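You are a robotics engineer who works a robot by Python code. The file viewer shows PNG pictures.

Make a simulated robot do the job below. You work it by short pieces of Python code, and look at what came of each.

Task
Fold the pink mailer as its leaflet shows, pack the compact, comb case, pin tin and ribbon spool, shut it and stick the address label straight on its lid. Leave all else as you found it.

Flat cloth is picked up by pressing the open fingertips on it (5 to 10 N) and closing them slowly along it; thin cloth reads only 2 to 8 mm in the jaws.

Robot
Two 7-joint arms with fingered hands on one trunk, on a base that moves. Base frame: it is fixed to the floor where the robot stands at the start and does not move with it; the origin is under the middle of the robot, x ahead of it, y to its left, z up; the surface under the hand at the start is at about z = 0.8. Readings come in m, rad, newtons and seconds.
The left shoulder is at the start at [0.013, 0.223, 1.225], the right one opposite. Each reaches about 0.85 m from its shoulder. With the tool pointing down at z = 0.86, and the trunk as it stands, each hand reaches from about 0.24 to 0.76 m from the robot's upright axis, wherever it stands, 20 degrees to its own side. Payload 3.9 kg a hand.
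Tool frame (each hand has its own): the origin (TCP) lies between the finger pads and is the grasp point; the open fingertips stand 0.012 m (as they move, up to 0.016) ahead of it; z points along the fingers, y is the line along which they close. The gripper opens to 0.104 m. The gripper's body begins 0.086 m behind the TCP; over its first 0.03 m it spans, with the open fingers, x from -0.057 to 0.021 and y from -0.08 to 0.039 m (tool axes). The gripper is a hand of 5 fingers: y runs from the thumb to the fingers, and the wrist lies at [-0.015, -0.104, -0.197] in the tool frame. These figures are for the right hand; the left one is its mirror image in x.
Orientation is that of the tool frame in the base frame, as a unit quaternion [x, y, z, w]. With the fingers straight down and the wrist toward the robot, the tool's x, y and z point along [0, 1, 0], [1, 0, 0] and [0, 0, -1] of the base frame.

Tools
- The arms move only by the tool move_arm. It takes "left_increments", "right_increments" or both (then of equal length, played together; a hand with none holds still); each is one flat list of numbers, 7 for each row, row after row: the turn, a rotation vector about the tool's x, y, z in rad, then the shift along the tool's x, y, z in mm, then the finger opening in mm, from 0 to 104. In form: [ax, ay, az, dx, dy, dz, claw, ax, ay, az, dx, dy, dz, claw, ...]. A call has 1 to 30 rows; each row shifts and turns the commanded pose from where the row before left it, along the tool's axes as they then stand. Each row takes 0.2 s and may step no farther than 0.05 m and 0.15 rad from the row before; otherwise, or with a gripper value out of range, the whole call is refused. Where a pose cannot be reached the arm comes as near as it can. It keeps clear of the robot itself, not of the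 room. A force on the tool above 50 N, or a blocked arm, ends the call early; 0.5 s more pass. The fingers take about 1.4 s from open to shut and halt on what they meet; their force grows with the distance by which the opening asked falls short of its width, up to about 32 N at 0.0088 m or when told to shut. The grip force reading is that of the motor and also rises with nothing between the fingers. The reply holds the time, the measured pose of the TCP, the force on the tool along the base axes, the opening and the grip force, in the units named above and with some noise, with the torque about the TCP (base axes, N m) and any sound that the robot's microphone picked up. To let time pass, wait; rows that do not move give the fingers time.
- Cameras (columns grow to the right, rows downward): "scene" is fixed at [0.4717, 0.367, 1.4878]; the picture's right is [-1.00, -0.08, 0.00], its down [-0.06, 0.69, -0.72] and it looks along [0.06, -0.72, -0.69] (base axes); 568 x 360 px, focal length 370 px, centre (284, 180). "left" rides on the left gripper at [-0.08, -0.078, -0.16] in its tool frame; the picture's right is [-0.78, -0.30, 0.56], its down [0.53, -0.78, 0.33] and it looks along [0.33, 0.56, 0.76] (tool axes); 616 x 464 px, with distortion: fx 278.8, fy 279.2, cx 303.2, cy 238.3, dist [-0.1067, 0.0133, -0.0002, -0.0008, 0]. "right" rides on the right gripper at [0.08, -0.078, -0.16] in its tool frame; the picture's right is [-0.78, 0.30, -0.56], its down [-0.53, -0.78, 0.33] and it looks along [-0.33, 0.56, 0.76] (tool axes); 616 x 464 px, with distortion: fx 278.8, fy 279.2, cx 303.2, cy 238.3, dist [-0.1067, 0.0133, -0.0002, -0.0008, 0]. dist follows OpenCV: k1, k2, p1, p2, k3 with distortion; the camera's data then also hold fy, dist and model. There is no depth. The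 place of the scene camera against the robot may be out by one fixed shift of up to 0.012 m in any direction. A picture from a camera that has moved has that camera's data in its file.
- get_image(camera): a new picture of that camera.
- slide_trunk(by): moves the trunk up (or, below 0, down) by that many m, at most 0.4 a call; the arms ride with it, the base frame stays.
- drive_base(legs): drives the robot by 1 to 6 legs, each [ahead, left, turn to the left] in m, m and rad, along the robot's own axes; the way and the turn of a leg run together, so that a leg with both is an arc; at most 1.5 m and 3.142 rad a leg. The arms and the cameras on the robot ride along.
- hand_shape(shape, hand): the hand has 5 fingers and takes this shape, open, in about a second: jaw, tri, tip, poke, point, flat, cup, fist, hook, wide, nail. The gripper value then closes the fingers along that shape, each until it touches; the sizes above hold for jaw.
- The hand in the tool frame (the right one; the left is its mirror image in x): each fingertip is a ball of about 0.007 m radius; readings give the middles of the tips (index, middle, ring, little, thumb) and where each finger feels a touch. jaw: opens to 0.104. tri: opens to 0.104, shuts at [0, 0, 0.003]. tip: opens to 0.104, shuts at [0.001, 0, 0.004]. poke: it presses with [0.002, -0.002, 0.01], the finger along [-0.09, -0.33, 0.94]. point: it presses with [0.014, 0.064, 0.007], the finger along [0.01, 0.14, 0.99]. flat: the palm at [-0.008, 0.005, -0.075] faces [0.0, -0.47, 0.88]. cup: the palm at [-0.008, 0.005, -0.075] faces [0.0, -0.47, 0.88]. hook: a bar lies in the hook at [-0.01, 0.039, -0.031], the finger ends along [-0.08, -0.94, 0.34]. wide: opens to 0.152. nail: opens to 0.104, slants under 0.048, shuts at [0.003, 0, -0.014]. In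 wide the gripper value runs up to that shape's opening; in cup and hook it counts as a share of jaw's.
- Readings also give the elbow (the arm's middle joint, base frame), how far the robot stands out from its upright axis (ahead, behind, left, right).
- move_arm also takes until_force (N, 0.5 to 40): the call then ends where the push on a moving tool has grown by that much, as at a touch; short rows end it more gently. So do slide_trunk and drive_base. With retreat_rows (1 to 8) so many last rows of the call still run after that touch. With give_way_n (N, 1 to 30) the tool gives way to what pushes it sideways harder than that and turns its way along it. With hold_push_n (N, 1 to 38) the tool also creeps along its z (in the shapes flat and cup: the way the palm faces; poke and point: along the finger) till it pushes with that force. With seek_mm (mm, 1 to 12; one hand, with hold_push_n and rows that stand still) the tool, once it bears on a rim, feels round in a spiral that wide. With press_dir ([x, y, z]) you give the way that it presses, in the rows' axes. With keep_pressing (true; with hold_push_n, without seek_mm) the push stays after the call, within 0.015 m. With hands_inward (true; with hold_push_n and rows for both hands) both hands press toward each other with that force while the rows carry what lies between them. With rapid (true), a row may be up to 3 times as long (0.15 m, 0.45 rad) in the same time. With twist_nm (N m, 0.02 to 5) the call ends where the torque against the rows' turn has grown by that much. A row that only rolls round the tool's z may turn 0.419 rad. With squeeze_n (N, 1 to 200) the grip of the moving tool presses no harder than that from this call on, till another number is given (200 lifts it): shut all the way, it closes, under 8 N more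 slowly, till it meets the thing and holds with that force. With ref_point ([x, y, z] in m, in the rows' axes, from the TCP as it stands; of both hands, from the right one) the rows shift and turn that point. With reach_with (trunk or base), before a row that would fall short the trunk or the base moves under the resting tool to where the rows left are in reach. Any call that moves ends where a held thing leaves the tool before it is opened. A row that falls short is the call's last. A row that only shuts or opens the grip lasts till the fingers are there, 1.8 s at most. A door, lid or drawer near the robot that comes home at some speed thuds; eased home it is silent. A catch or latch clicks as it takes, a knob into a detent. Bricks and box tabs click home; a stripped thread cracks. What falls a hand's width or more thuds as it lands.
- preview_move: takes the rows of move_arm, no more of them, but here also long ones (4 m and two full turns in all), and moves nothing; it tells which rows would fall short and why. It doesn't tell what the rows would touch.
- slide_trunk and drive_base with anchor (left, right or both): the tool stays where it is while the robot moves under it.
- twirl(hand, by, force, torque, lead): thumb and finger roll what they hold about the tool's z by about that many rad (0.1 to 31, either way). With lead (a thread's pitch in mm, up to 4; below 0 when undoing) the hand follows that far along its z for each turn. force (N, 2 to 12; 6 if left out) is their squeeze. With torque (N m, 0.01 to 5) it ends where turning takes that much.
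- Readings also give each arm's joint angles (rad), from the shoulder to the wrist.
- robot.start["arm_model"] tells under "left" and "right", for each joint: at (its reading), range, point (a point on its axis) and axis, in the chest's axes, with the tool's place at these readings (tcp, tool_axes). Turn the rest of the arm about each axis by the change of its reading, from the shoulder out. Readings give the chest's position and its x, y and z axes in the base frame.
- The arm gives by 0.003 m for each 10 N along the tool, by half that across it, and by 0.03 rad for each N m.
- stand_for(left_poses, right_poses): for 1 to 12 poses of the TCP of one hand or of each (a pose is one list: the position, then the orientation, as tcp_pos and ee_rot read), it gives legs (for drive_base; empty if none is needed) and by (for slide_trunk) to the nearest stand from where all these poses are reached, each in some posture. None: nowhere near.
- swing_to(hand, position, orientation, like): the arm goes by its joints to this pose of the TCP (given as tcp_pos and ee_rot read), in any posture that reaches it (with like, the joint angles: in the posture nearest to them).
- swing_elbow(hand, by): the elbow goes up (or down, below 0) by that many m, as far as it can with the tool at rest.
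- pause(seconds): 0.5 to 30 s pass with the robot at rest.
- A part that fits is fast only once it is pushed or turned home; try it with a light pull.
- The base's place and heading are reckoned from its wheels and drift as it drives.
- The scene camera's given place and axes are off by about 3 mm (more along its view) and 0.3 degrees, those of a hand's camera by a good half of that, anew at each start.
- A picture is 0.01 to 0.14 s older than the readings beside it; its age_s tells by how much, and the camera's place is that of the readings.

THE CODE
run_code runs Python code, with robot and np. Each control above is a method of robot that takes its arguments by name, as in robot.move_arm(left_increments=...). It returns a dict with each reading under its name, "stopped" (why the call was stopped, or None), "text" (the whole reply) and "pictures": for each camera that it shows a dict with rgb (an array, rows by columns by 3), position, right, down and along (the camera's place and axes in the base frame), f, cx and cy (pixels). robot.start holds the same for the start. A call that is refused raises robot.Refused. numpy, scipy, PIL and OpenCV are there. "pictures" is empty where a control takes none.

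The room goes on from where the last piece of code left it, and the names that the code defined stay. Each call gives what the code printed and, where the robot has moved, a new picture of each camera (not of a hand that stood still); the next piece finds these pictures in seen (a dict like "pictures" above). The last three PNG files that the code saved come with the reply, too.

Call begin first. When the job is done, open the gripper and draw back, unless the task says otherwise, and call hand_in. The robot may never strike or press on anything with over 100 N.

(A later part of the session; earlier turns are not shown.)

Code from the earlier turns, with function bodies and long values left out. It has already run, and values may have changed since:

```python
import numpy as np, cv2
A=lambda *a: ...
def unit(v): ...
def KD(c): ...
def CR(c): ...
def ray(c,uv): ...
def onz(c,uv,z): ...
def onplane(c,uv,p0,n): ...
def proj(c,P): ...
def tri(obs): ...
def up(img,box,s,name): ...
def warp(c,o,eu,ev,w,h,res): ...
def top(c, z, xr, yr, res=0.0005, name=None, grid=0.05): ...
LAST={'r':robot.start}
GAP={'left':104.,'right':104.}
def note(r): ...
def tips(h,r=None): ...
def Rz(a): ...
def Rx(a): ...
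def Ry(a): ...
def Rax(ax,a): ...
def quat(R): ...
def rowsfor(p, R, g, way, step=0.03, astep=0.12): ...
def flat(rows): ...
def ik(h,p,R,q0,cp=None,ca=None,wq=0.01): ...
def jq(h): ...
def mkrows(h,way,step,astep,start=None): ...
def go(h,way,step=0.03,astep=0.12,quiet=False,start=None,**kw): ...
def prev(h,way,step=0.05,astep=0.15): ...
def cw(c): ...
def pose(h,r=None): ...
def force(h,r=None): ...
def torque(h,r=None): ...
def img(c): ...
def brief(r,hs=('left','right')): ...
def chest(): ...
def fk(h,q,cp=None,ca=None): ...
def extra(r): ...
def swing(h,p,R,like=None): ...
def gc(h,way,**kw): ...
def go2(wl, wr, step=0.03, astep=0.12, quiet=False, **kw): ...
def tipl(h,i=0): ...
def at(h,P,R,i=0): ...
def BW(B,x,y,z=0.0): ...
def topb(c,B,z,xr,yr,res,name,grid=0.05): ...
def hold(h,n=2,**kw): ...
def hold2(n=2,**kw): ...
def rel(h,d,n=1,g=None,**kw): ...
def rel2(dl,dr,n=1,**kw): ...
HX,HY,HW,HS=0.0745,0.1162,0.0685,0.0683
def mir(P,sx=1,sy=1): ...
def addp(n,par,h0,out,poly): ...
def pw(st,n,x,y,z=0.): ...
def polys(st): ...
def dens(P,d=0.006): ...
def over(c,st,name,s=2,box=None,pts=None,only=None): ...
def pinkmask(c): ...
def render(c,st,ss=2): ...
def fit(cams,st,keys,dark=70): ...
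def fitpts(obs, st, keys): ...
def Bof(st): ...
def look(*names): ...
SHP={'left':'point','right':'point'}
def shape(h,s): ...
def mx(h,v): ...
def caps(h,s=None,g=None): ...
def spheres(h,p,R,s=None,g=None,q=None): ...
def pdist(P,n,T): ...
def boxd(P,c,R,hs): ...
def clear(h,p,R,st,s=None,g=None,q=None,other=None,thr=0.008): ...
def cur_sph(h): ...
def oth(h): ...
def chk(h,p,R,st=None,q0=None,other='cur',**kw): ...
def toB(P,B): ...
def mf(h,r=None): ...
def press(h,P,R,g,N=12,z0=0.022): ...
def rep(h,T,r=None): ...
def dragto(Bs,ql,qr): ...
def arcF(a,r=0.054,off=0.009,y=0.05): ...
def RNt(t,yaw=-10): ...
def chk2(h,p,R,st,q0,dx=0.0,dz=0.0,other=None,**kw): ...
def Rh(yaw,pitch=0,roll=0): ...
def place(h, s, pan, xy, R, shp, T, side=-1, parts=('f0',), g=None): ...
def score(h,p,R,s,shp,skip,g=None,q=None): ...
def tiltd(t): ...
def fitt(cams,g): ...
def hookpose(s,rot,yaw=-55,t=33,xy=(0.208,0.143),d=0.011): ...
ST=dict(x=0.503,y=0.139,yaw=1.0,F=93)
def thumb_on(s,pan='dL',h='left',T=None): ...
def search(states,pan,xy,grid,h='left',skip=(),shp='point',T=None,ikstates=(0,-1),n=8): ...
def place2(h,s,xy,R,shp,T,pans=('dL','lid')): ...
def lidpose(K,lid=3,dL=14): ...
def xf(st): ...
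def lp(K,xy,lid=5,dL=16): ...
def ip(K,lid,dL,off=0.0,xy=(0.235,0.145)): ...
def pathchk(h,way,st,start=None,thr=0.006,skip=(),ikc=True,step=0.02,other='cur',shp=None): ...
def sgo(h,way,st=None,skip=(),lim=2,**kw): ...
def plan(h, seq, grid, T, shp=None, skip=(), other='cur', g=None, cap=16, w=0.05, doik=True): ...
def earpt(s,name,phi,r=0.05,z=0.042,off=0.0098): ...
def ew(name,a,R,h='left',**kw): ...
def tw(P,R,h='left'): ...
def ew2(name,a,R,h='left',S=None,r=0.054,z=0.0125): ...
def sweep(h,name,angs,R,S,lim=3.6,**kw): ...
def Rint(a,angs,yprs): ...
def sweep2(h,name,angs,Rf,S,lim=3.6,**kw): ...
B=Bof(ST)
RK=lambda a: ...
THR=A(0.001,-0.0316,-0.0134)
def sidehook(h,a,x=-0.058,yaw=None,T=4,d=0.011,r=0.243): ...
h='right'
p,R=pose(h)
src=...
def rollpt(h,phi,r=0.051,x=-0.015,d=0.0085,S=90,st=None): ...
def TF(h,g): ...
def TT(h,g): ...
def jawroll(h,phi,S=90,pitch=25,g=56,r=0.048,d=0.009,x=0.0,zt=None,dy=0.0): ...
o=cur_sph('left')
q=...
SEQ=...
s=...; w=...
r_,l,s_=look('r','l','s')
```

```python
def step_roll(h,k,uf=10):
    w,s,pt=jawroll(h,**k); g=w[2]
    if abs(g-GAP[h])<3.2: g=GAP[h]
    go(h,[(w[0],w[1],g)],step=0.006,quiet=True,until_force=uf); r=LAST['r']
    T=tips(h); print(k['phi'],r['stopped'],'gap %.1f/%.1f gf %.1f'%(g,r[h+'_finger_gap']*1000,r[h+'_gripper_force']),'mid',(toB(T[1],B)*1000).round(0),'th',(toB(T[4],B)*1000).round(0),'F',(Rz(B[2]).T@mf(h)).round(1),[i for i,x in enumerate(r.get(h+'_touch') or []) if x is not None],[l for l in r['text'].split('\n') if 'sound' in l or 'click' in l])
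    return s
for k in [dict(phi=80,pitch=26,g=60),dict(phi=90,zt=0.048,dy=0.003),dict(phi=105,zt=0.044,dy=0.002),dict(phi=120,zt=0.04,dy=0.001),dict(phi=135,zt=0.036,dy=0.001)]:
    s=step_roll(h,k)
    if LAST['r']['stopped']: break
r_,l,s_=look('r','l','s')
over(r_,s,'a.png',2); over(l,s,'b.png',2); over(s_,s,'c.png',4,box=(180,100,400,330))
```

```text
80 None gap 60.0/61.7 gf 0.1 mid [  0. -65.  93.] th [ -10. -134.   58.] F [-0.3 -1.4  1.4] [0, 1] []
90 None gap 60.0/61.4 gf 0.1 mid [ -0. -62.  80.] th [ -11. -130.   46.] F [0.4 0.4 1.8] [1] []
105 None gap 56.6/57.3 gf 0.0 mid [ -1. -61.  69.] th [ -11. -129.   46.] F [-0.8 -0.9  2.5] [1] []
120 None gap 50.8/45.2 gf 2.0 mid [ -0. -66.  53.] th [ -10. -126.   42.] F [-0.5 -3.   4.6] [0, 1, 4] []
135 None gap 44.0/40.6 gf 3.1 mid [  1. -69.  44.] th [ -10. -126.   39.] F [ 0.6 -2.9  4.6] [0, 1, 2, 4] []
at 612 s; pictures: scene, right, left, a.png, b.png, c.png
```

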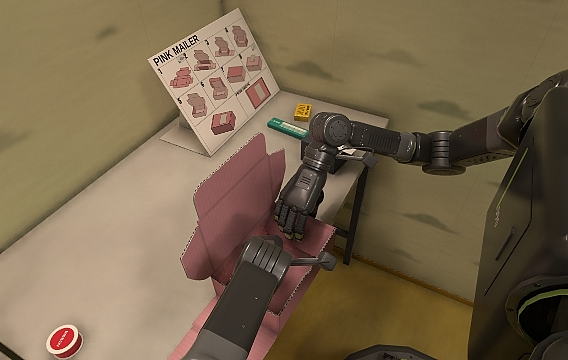

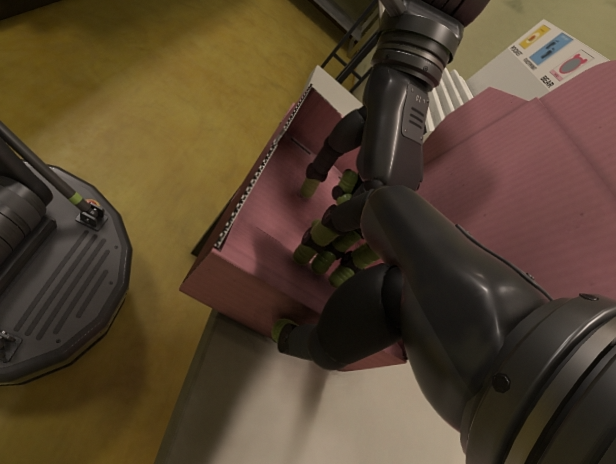

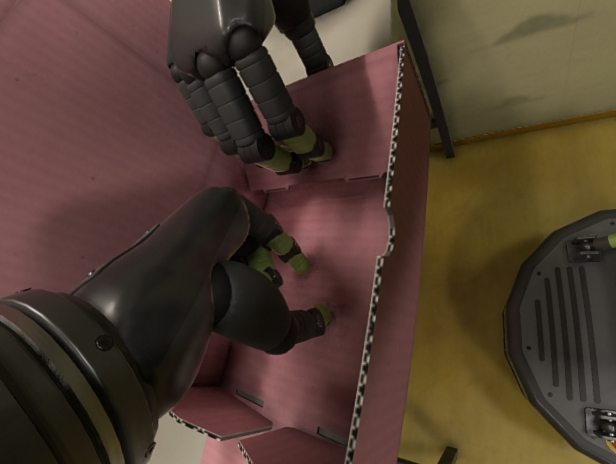

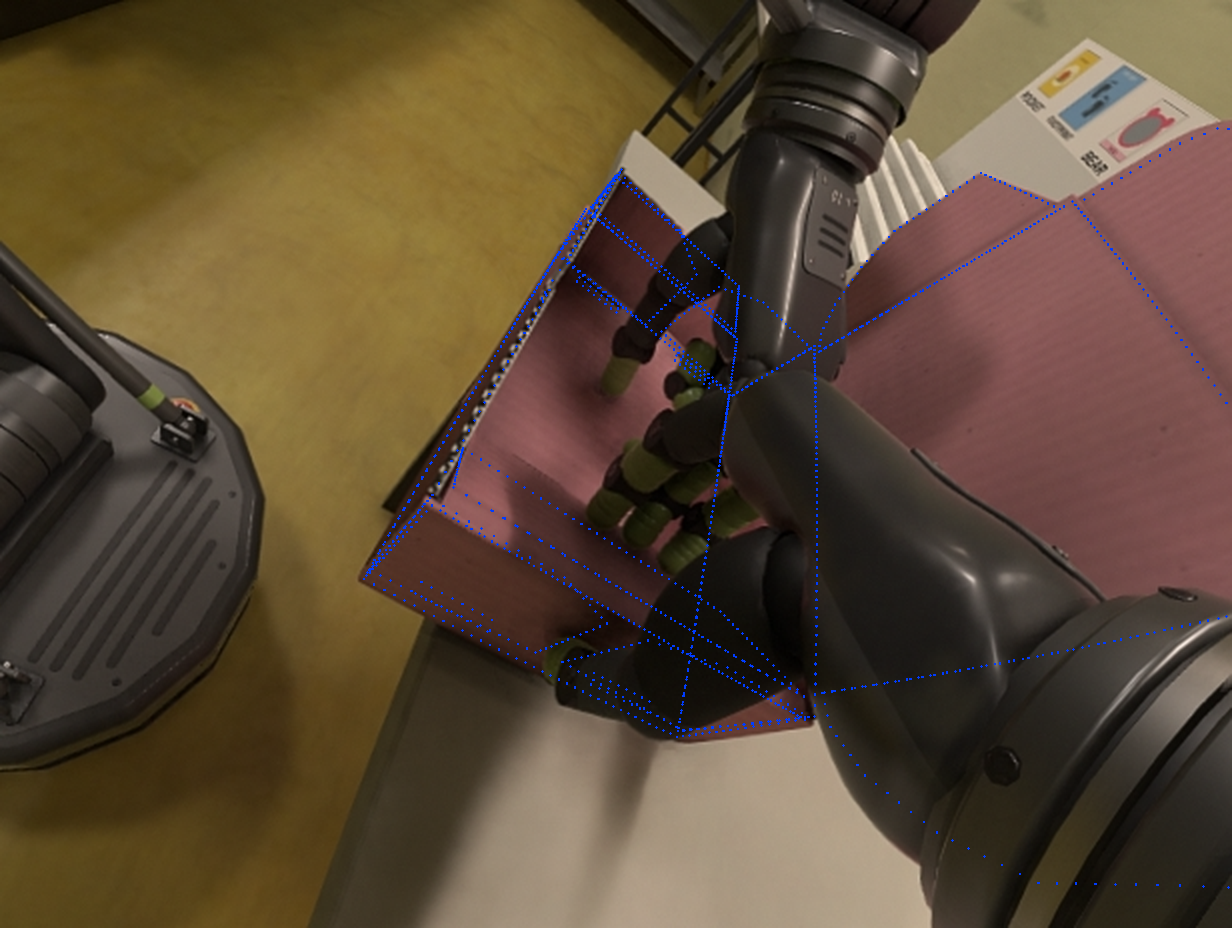

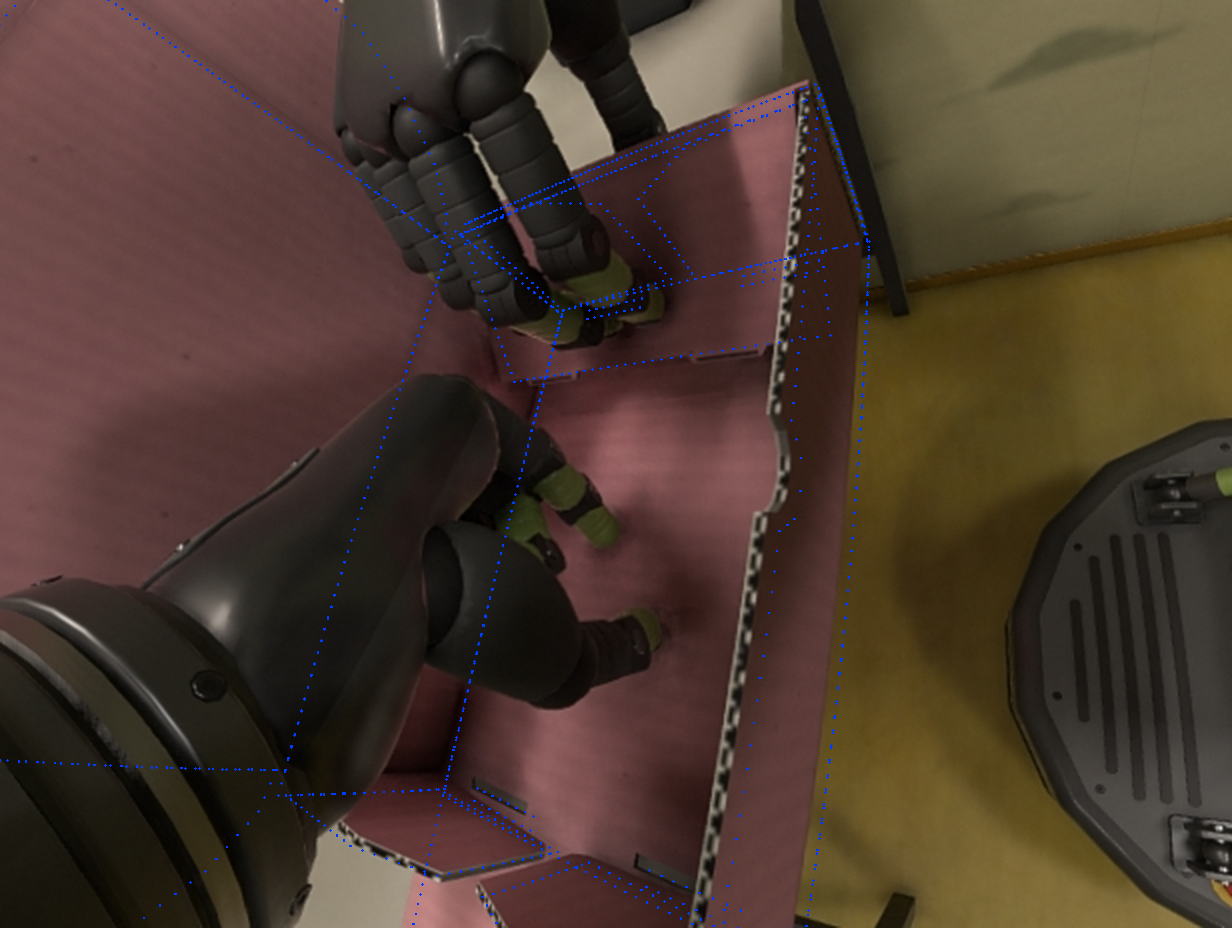

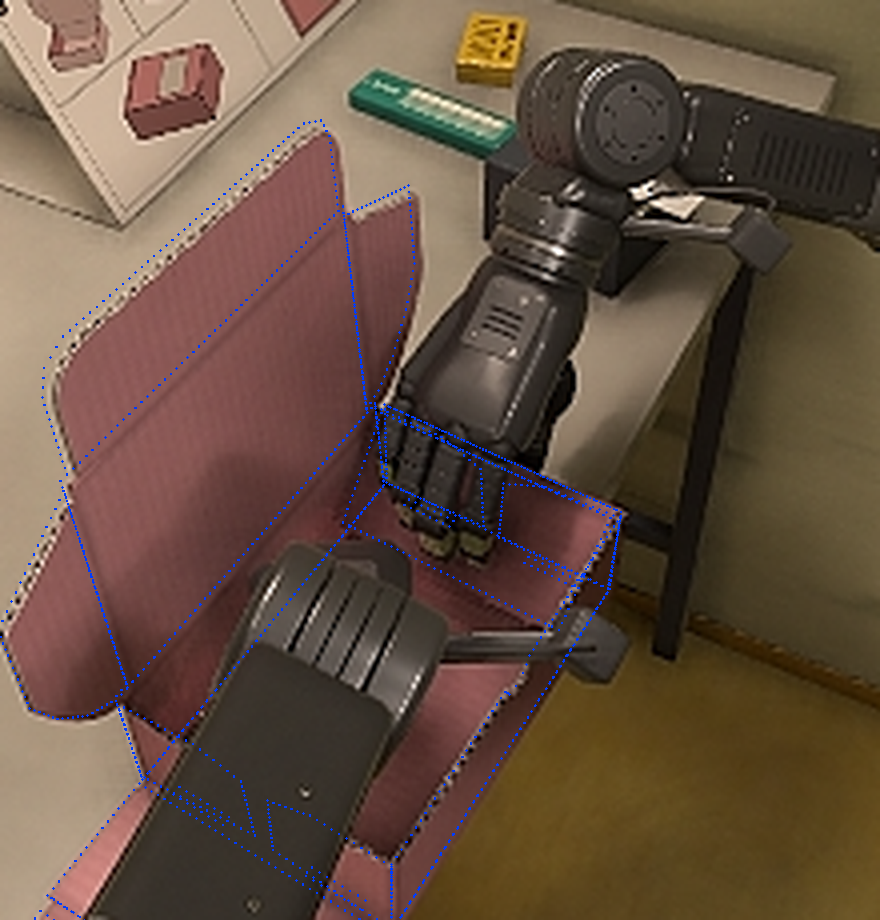

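```python
for k in [dict(phi=148,zt=0.033,dy=0.001,r=0.047),dict(phi=160,zt=0.029,dy=0.001,r=0.046),dict(phi=170,zt=0.027,dy=0.001,r=0.045),dict(phi=178,zt=0.026,dy=0.001,r=0.044)]:
    s=step_roll(h,k); extra(LAST['r'])
    if LAST['r']['stopped']: break
r_,l,s_=look('r','l','s')
over(r_,s,'a.png',2); over(l,None,'b.png',4,box=(200,20,460,240)); over(s_,s,'c.png',4,box=(180,100,400,330))
```

```text
148 None gap 36.0/34.6 gf 5.9 mid [  1. -80.  33.] th [ -11. -125.   34.] F [-0.2 -5.5  6. ] [0, 1, 4] []
    > left_still pressing with: 26
    > left_touch: [[-0.0032, 0.0224, 0.0127], -, -, -, [-0.0036, -0.0251, 0.012]]
    > right_touch: [[0.0059, 0.0168, 0.0056], [-0.0111, 0.0171, 0.0061], -, -, [-0.0002, -0.0171, 0.0033]]
160 None gap 27.7/28.0 gf 11.9 mid [  0. -89.  30.] th [ -11. -123.   33.] F [ 1.3 -9.6  5.6] [0, 1, 4] []
    > left_still pressing with: 26
    > left_touch: [[-0.0025, 0.0217, 0.0122], -, -, -, [-0.0044, -0.0243, 0.0126]]
    > right_touch: [[0.0054, 0.0122, 0.0041], [-0.0112, 0.0122, 0.0041], -, -, [0.0, -0.0114, 0.0005]]
170 None gap 20.2/22.9 gf 17.5 mid [ -0. -89.  29.] th [ -11. -124.   32.] F [-0.1 -5.9 10.1] [0, 1, 2, 4] []
    > left_still pressing with: 26
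    > left_touch: [[-0.0027, 0.023, 0.0118], -, -, -, [-0.0037, -0.0237, 0.0125]]
    > right_touch: [[0.0065, 0.0119, 0.004], [-0.0117, 0.0126, 0.0059], [-0.0273, 0.0111, 0.0009], -, [-0.0001, -0.0121, 0.0024]]
178 None gap 14.1/18.9 gf 23.2 mid [ -1. -92.  30.] th [ -12. -124.   33.] F [ 0.9 -0.3 15.9] [0, 1, 2, 4] []
    > left_still pressing with: 26
    > left_touch: [[-0.0031, 0.0197, 0.0111], -, -, -, [-0.0034, -0.0223, 0.0122]]
    > right_touch: [[0.0064, 0.0115, 0.0056], [-0.0101, 0.0123, 0.0066], [-0.0276, 0.0103, 0.0021], -, [0.0003, -0.0112, 0.002]]
at 616 s; pictures: scene, right, a.png, b.png, c.png
```

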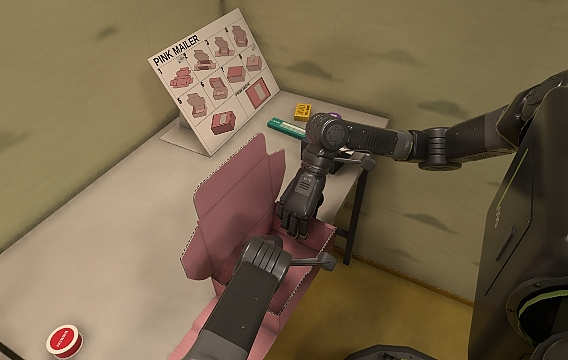

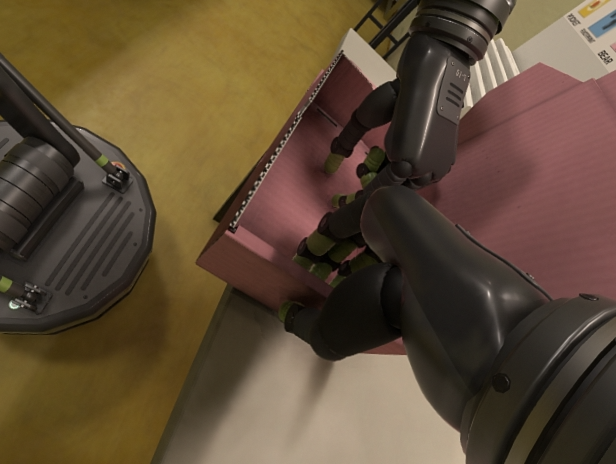

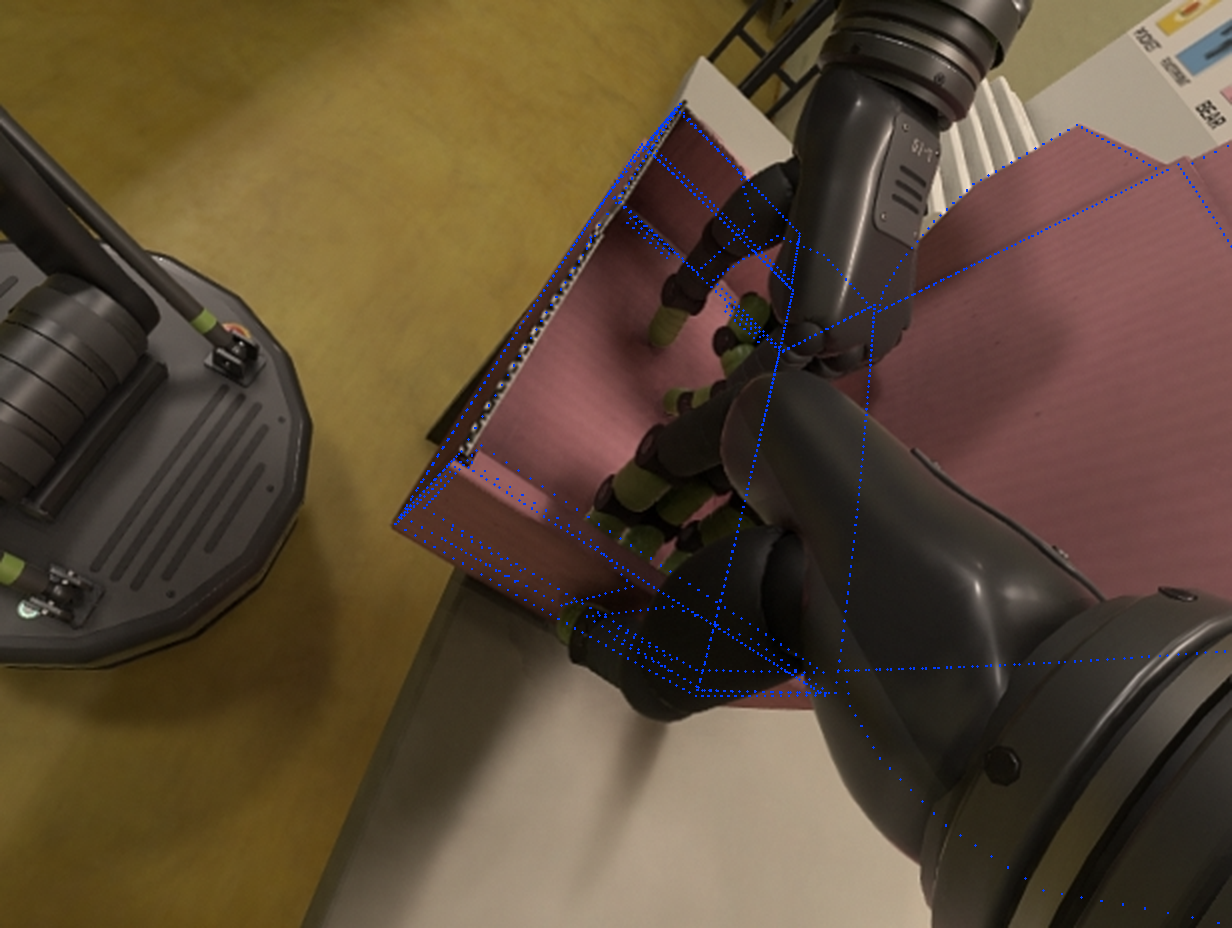

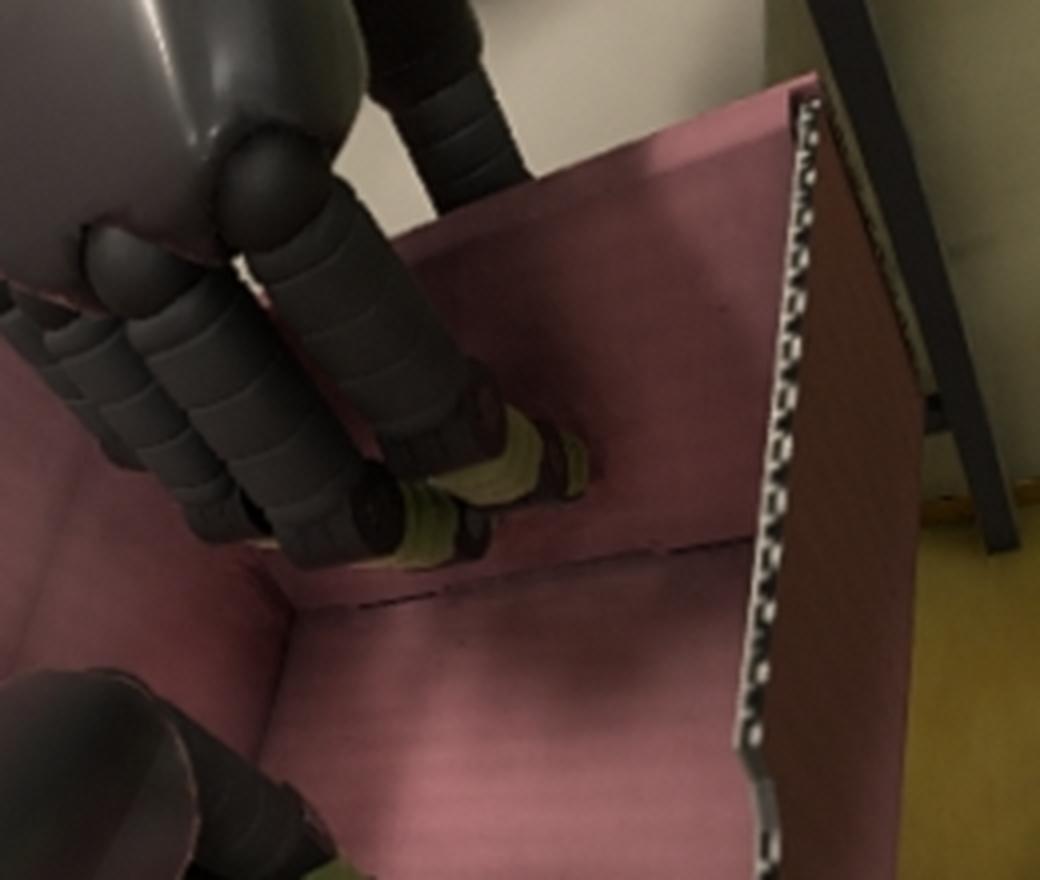

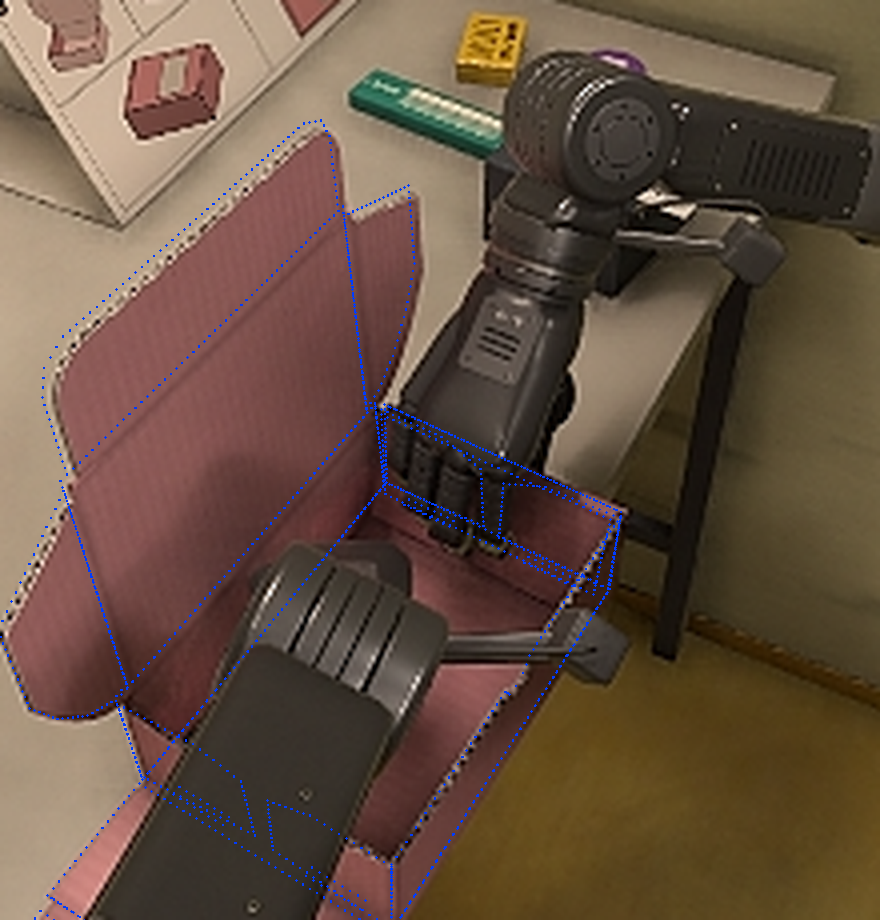

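```python
def st_(h):
    r=LAST['r']; T=tips(h)
    print(r['stopped'],'gap %.1f/%.1f gf %.1f'%(GAP[h],r[h+'_finger_gap']*1000,r[h+'_gripper_force']),'mid',(toB(T[1],B)*1000).round(0),'th',(toB(T[4],B)*1000).round(0),'F',(Rz(B[2]).T@mf(h)).round(1),[i for i,x in enumerate(r.get(h+'_touch') or []) if x is not None],[l for l in r['text'].split('\n') if 'sound' in l or 'click' in l])
for i in range(4):
    rel(h,(0,0,0.002),1); st_(h)
    if mf(h)[2]<0.5: break
hold(h,3); st_(h)
l=img('left'); over(l,None,'b.png',4,box=(200,20,460,240))
```

```text
None gap 14.1/19.1 gf 20.7 mid [ -1. -92.  29.] th [ -12. -125.   31.] F [ 1.3  0.9 11.7] [0, 1, 2, 4] []
None gap 14.1/20.0 gf 21.5 mid [ -1. -93.  29.] th [ -11. -124.   31.] F [3.1 1.9 8.8] [0, 1, 2, 4] []
None gap 14.1/19.8 gf 20.2 mid [ -1. -93.  29.] th [ -11. -124.   31.] F [2.4 1.1 1.9] [0, 1, 2, 4] []
None gap 14.1/18.7 gf 18.6 mid [ -0. -92.  30.] th [ -10. -123.   32.] F [2.5 1.4 1.4] [0, 1, 2, 4] []
None gap 14.1/19.3 gf 19.2 mid [  0. -93.  30.] th [ -10. -123.   32.] F [3.3 1.5 0.4] [0, 1, 2, 4] []
at 620 s; pictures: scene, b.png
```

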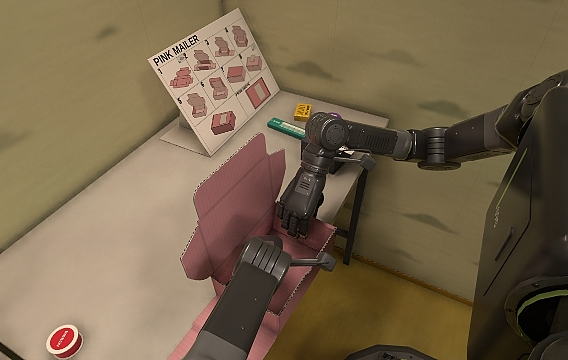

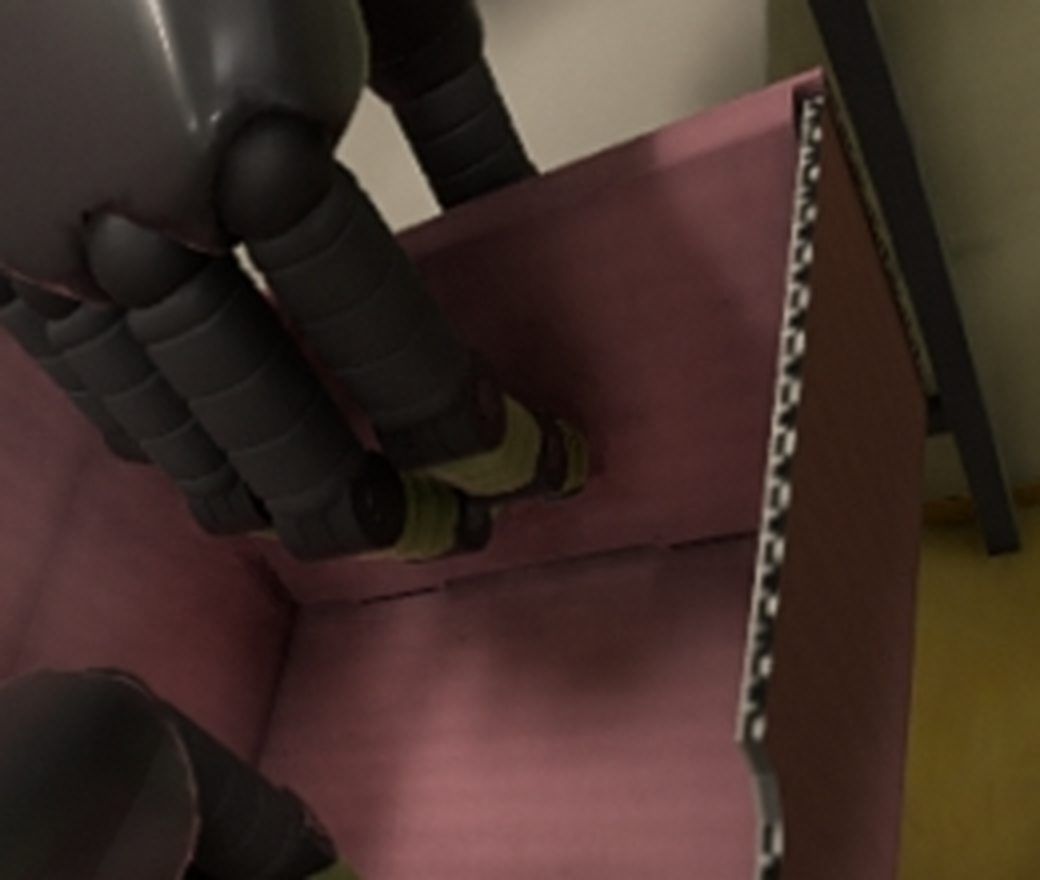

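```python
rel(h,(0,-0.001,0.002),2,g=9); st_(h)
hold(h,3); st_(h)
rel(h,(0,-0.001,0.001),2,g=4); st_(h)
hold(h,3); st_(h)
l=img('left'); over(l,None,'b.png',4,box=(200,20,460,240)); print(LAST['r']['text'])
```

```text
None gap 9.0/10.7 gf 19.6 mid [  -1. -104.   30.] th [ -12. -124.   32.] F [ 2.7 -3.4 -0.4] [0, 1, 2, 4] []
None gap 9.0/10.6 gf 7.0 mid [  -2. -104.   32.] th [ -11. -125.   34.] F [ 1.8 -2.7  0.3] [0, 1, 4] ['heard: click, click']
None gap 4.0/7.5 gf 16.2 mid [  -3. -103.   32.] th [ -12. -123.   34.] F [ 0.3 -2.5  0.7] [0, 1, 2, 3, 4] []
None gap 4.0/6.9 gf 11.9 mid [  -2. -104.   31.] th [ -12. -123.   33.] F [ 0.6 -2.4  0.1] [0, 1, 2, 3, 4] ['heard: click, click']
time_s: 624.2
left_tcp_pos: [0.5285, -0.0493, 0.8152]
left_ee_rot: [0.998, 0.065, 0.001, 0.002]
left_wrist_force: [-0.6, 1.8, 28.6]
left_mean force: [-0.5, 2.28, 26.97]
left_still pressing with: 26
left_wrist_torque: [0.12, 0.11, -0.01]
left_finger_gap: 0.0215
left_gripper_force: 0.1
left_shape: tip
left_fingertips: [[0.0001, 0.021, 0.005], [0.0094, -0.0039, -0.0471], [0.0249, -0.0074, -0.0557], [0.0358, -0.0084, -0.0612], [0.0005, -0.0201, 0.0041]]
left_touch: [[-0.0027, 0.0232, 0.0126], -, -, -, [-0.0045, -0.023, 0.0127]]
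left_joint angles: [1.346, 0.634, -1.815, 1.937, 0.906, -0.688, 0.51]
left_elbow: [0.5664, 0.3432, 1.1028]
right_tcp_pos: [0.4625, -0.1645, 0.8369]
right_ee_rot: [0.227, 0.974, -0.025, -0.007]
right_wrist_force: [-1.5, -2.0, -0.9]
right_mean force: [-0.56, -2.36, 0.12]
right_wrist_torque: [0.04, 0.05, 0.03]
right_finger_gap: 0.0069
right_gripper_force: 11.9
right_shape: jaw
right_fingertips: [[0.0059, 0.0088, 0.0031], [-0.0103, 0.0091, 0.0032], [-0.0276, 0.0092, 0.0001], [-0.0432, 0.0085, -0.0122], [-0.0004, -0.0106, 0.0027]]
right_touch: [[0.0057, 0.0033, 0.0043], [-0.01, 0.0043, 0.0029], [-0.0269, 0.0026, 0.0005], [-0.043, 0.0031, -0.0122], [-0.0007, -0.0056, 0.0024]]
right_joint angles: [0.532, 0.559, -0.597, 1.922, 1.18, -1.51, -0.682]
right_elbow: [0.1662, -0.3453, 0.9335]
right joints allow a turn about the tool's z of: [2.269, -2.967]
trunk travel left (down, up): [-0.295, 0.096]
robot x, y, heading: [0.1563, 0.0768, -0.389]
stands out: [0.462, 0.371, 0.47, 0.465]
chest position: [0.1331, 0.0855, 1.1804]
chest axes: [[0.9253, -0.3777, -0.0338], [0.3779, 0.9258, 0.0005], [0.0311, -0.0132, 0.9994]]
heard: click, click
at 624 s; pictures: scene, right, left, b.png
```

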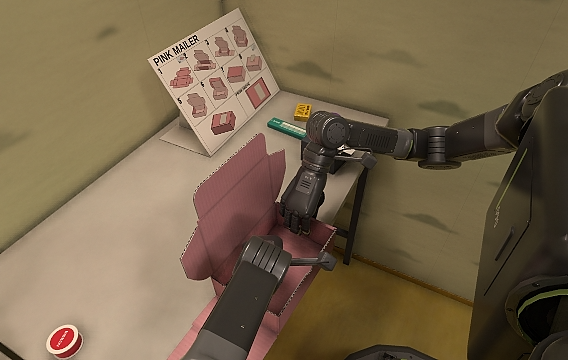

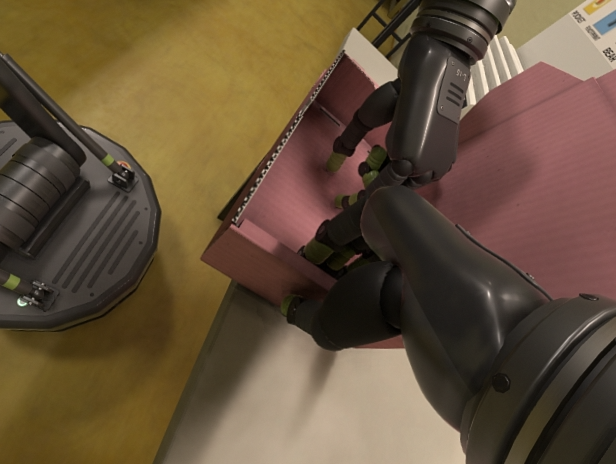

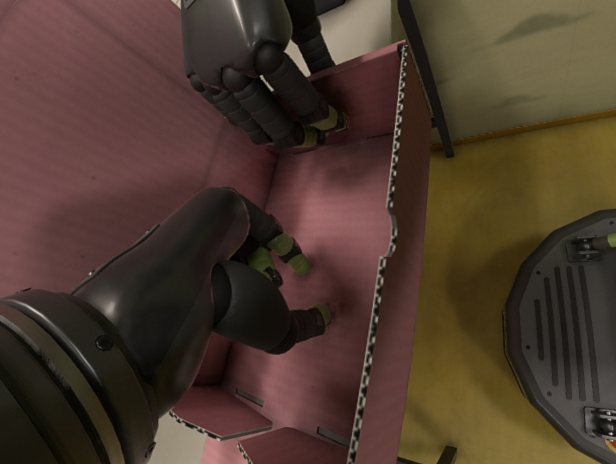

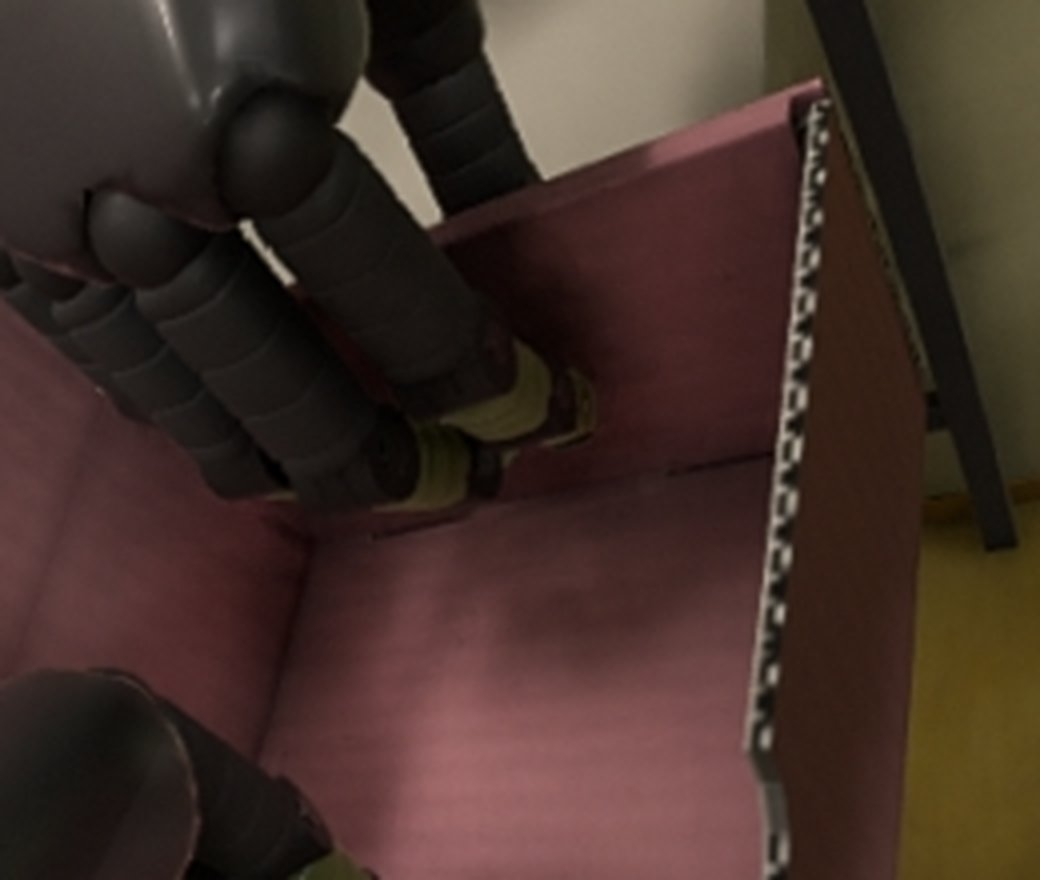

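```python
rel(h,(0,0,0),3,g=14); st_(h)
rel(h,(0,0,0),3,g=36); st_(h); extra(LAST['r'])
ST.update(SR=90,TR=90,IR=90)
p,R=pose(h)
sgo(h,[(p+A(0,-0.003,0.06),R,36),(p+A(0,-0.05,0.09),Rh(80,10),36)],quiet=True)
r_,l,s_=look('r','l','s')
over(r_,ST,'a.png',2); over(l,None,'b.png',4,box=(200,20,460,240)); over(s_,ST,'c.png',4,box=(180,100,400,330))
```

```text
None gap 14.0/12.6 gf 0.0 mid [  -1. -100.   33.] th [ -12. -126.   35.] F [ 0.1 -1.  -0.9] [] ['heard: click, click']
None gap 36.0/36.1 gf 0.1 mid [ -1. -87.  31.] th [ -13. -138.   36.] F [-0.  0.  0.] [] []
    > left_mean force: [-0.34, 0.08, 26.02]
    > left_still pressing with: 26
    > left_touch: [[-0.0031, 0.0223, 0.0123], -, -, -, [-0.0044, -0.0229, 0.0126]]
    > right_mean force: [-0.03, 0.04, 0.02]
   path right ikerr 0 q [ 0.45  0.7  -0.27  2.04  1.47 -1.5  -0.66] {}
at 629 s; pictures: scene, right, left, a.png, b.png, c.png
```

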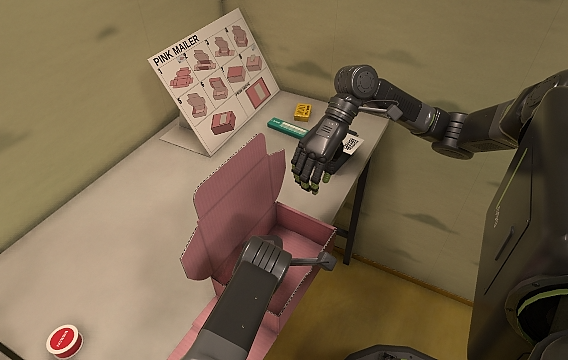

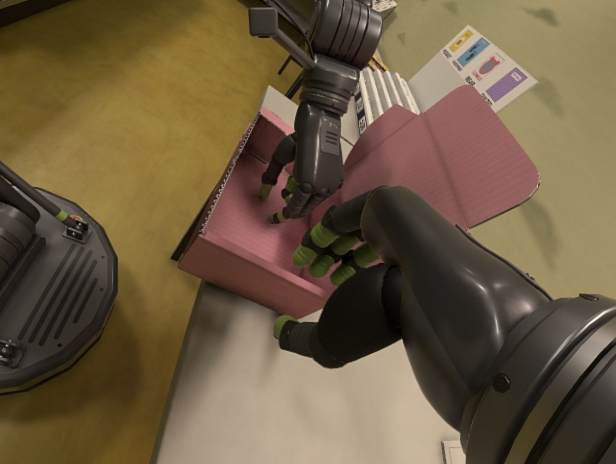

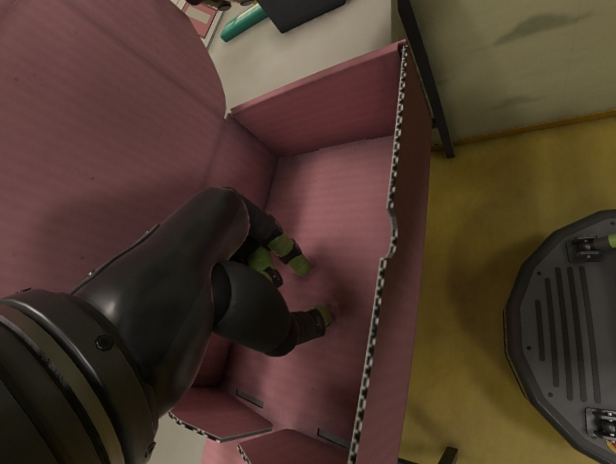

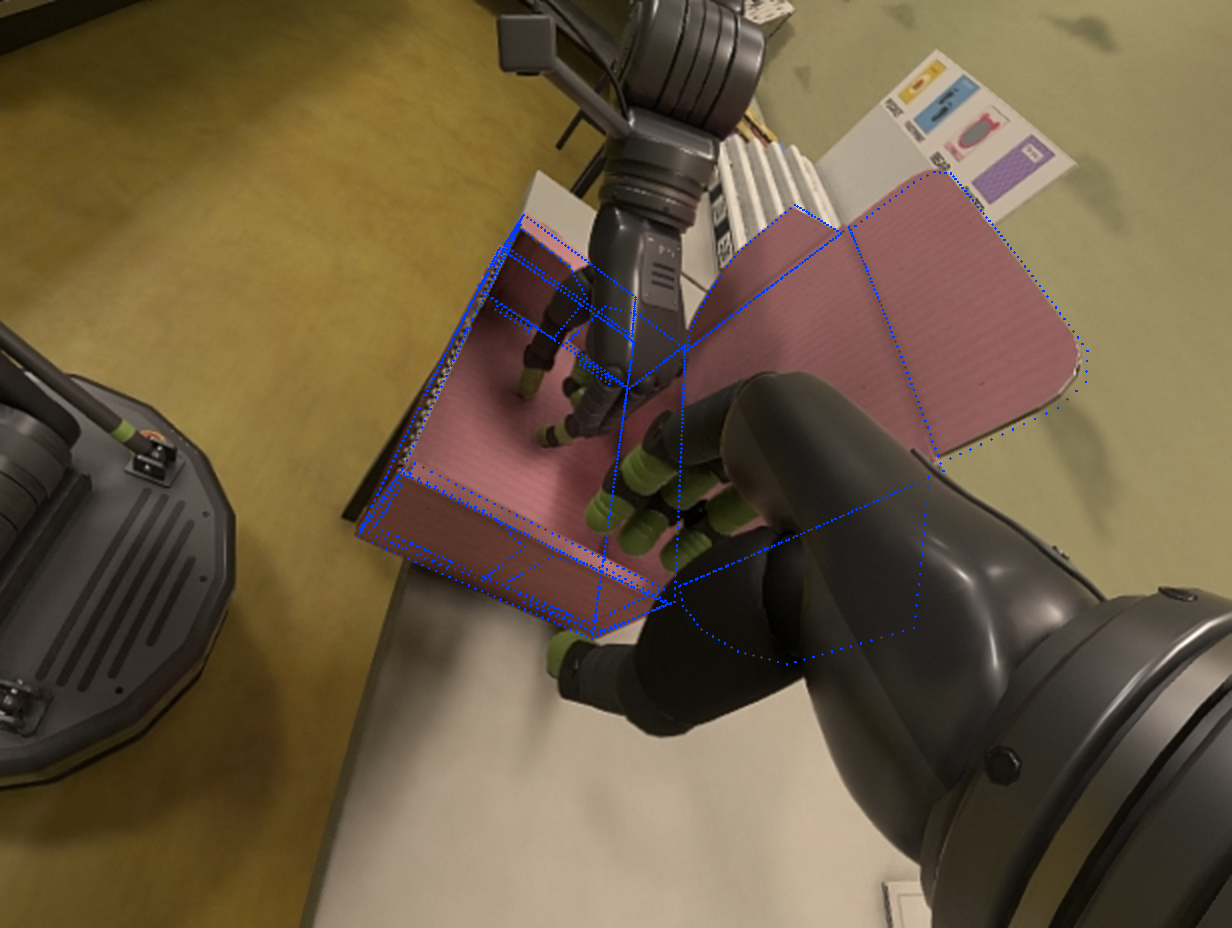

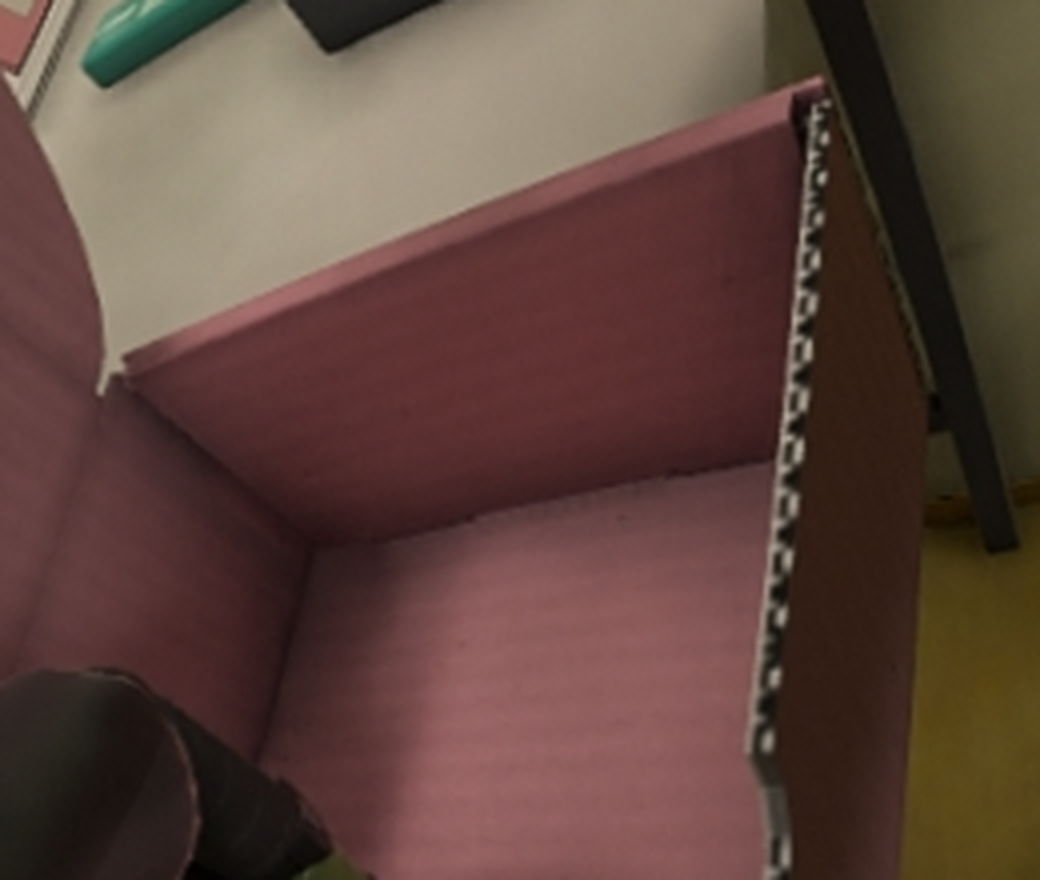

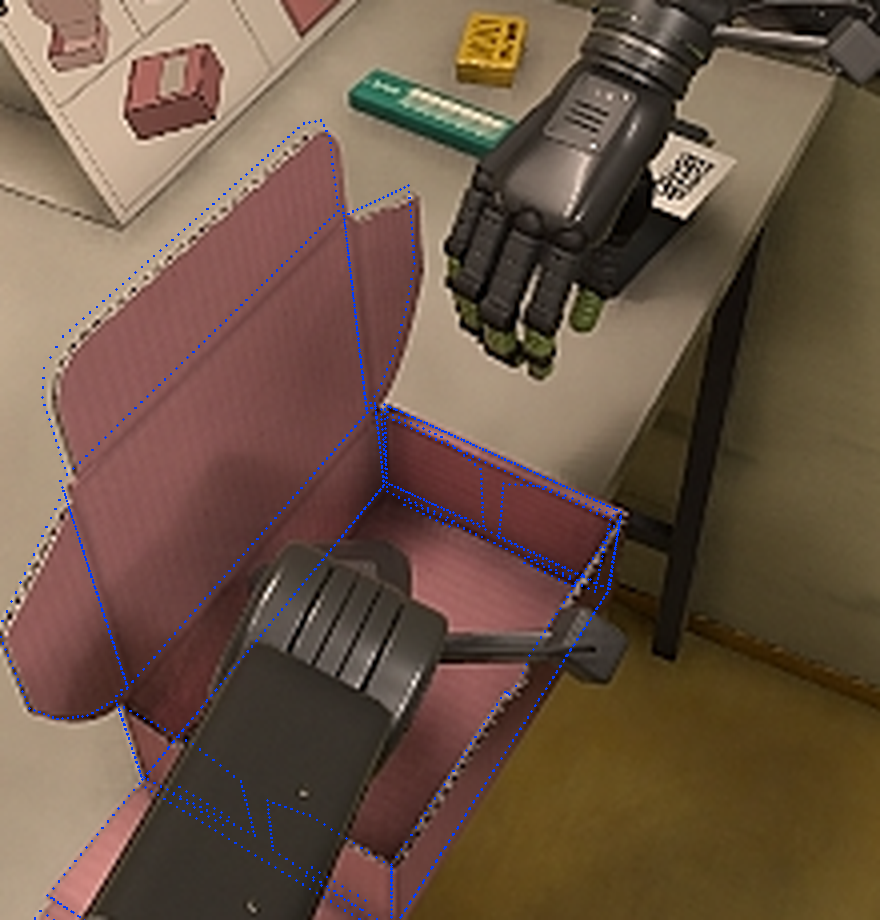

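```python
Rw=Rh(B[2]+90,0); pw_=BW(B,-0.011,-0.1135,0.043)
sgo('right',[(pw_+A(0,0,0.055),Rw,36),(pw_,Rw,36)],quiet=True,step=0.015)
rel('right',(0,0,0),3,g=16); rel('right',(0,0,0),2,g=0,squeeze_n=14); hold('right',3); st_('right')
p,R=pose('left')
go('left',[(p+A(0,0,0.012),R,24)],step=0.004,quiet=True)
sgo('left',[(p+A(-0.005,0.015,0.10),R,24),(p+A(-0.03,0.15,0.14),Rh(-70,10),24)],quiet=True); st_('right')
r_,l,s_=look('r','l','s')
over(r_,ST,'a.png',2); over(l,ST,'b.png',2)
```

```text
path right ikerr 0 q [ 0.51  0.57 -0.55  1.93  1.22 -1.49 -0.7 ] {}
None gap 0.0/2.3 gf 14.1 mid [   0. -103.   39.] th [ -10. -123.   39.] F [0.6 2.7 0.4] [0, 1, 2, 3, 4] []
   path left ikerr 0 q [ 1.54  1.26 -1.67  2.17  1.83 -0.69 -0.51] {}
None gap 0.0/0.7 gf 14.4 mid [  -1. -104.   39.] th [ -11. -123.   40.] F [ 0.  -0.3  3.2] [0, 1, 2, 4] []
at 640 s; pictures: scene, right, left, a.png, b.png
```

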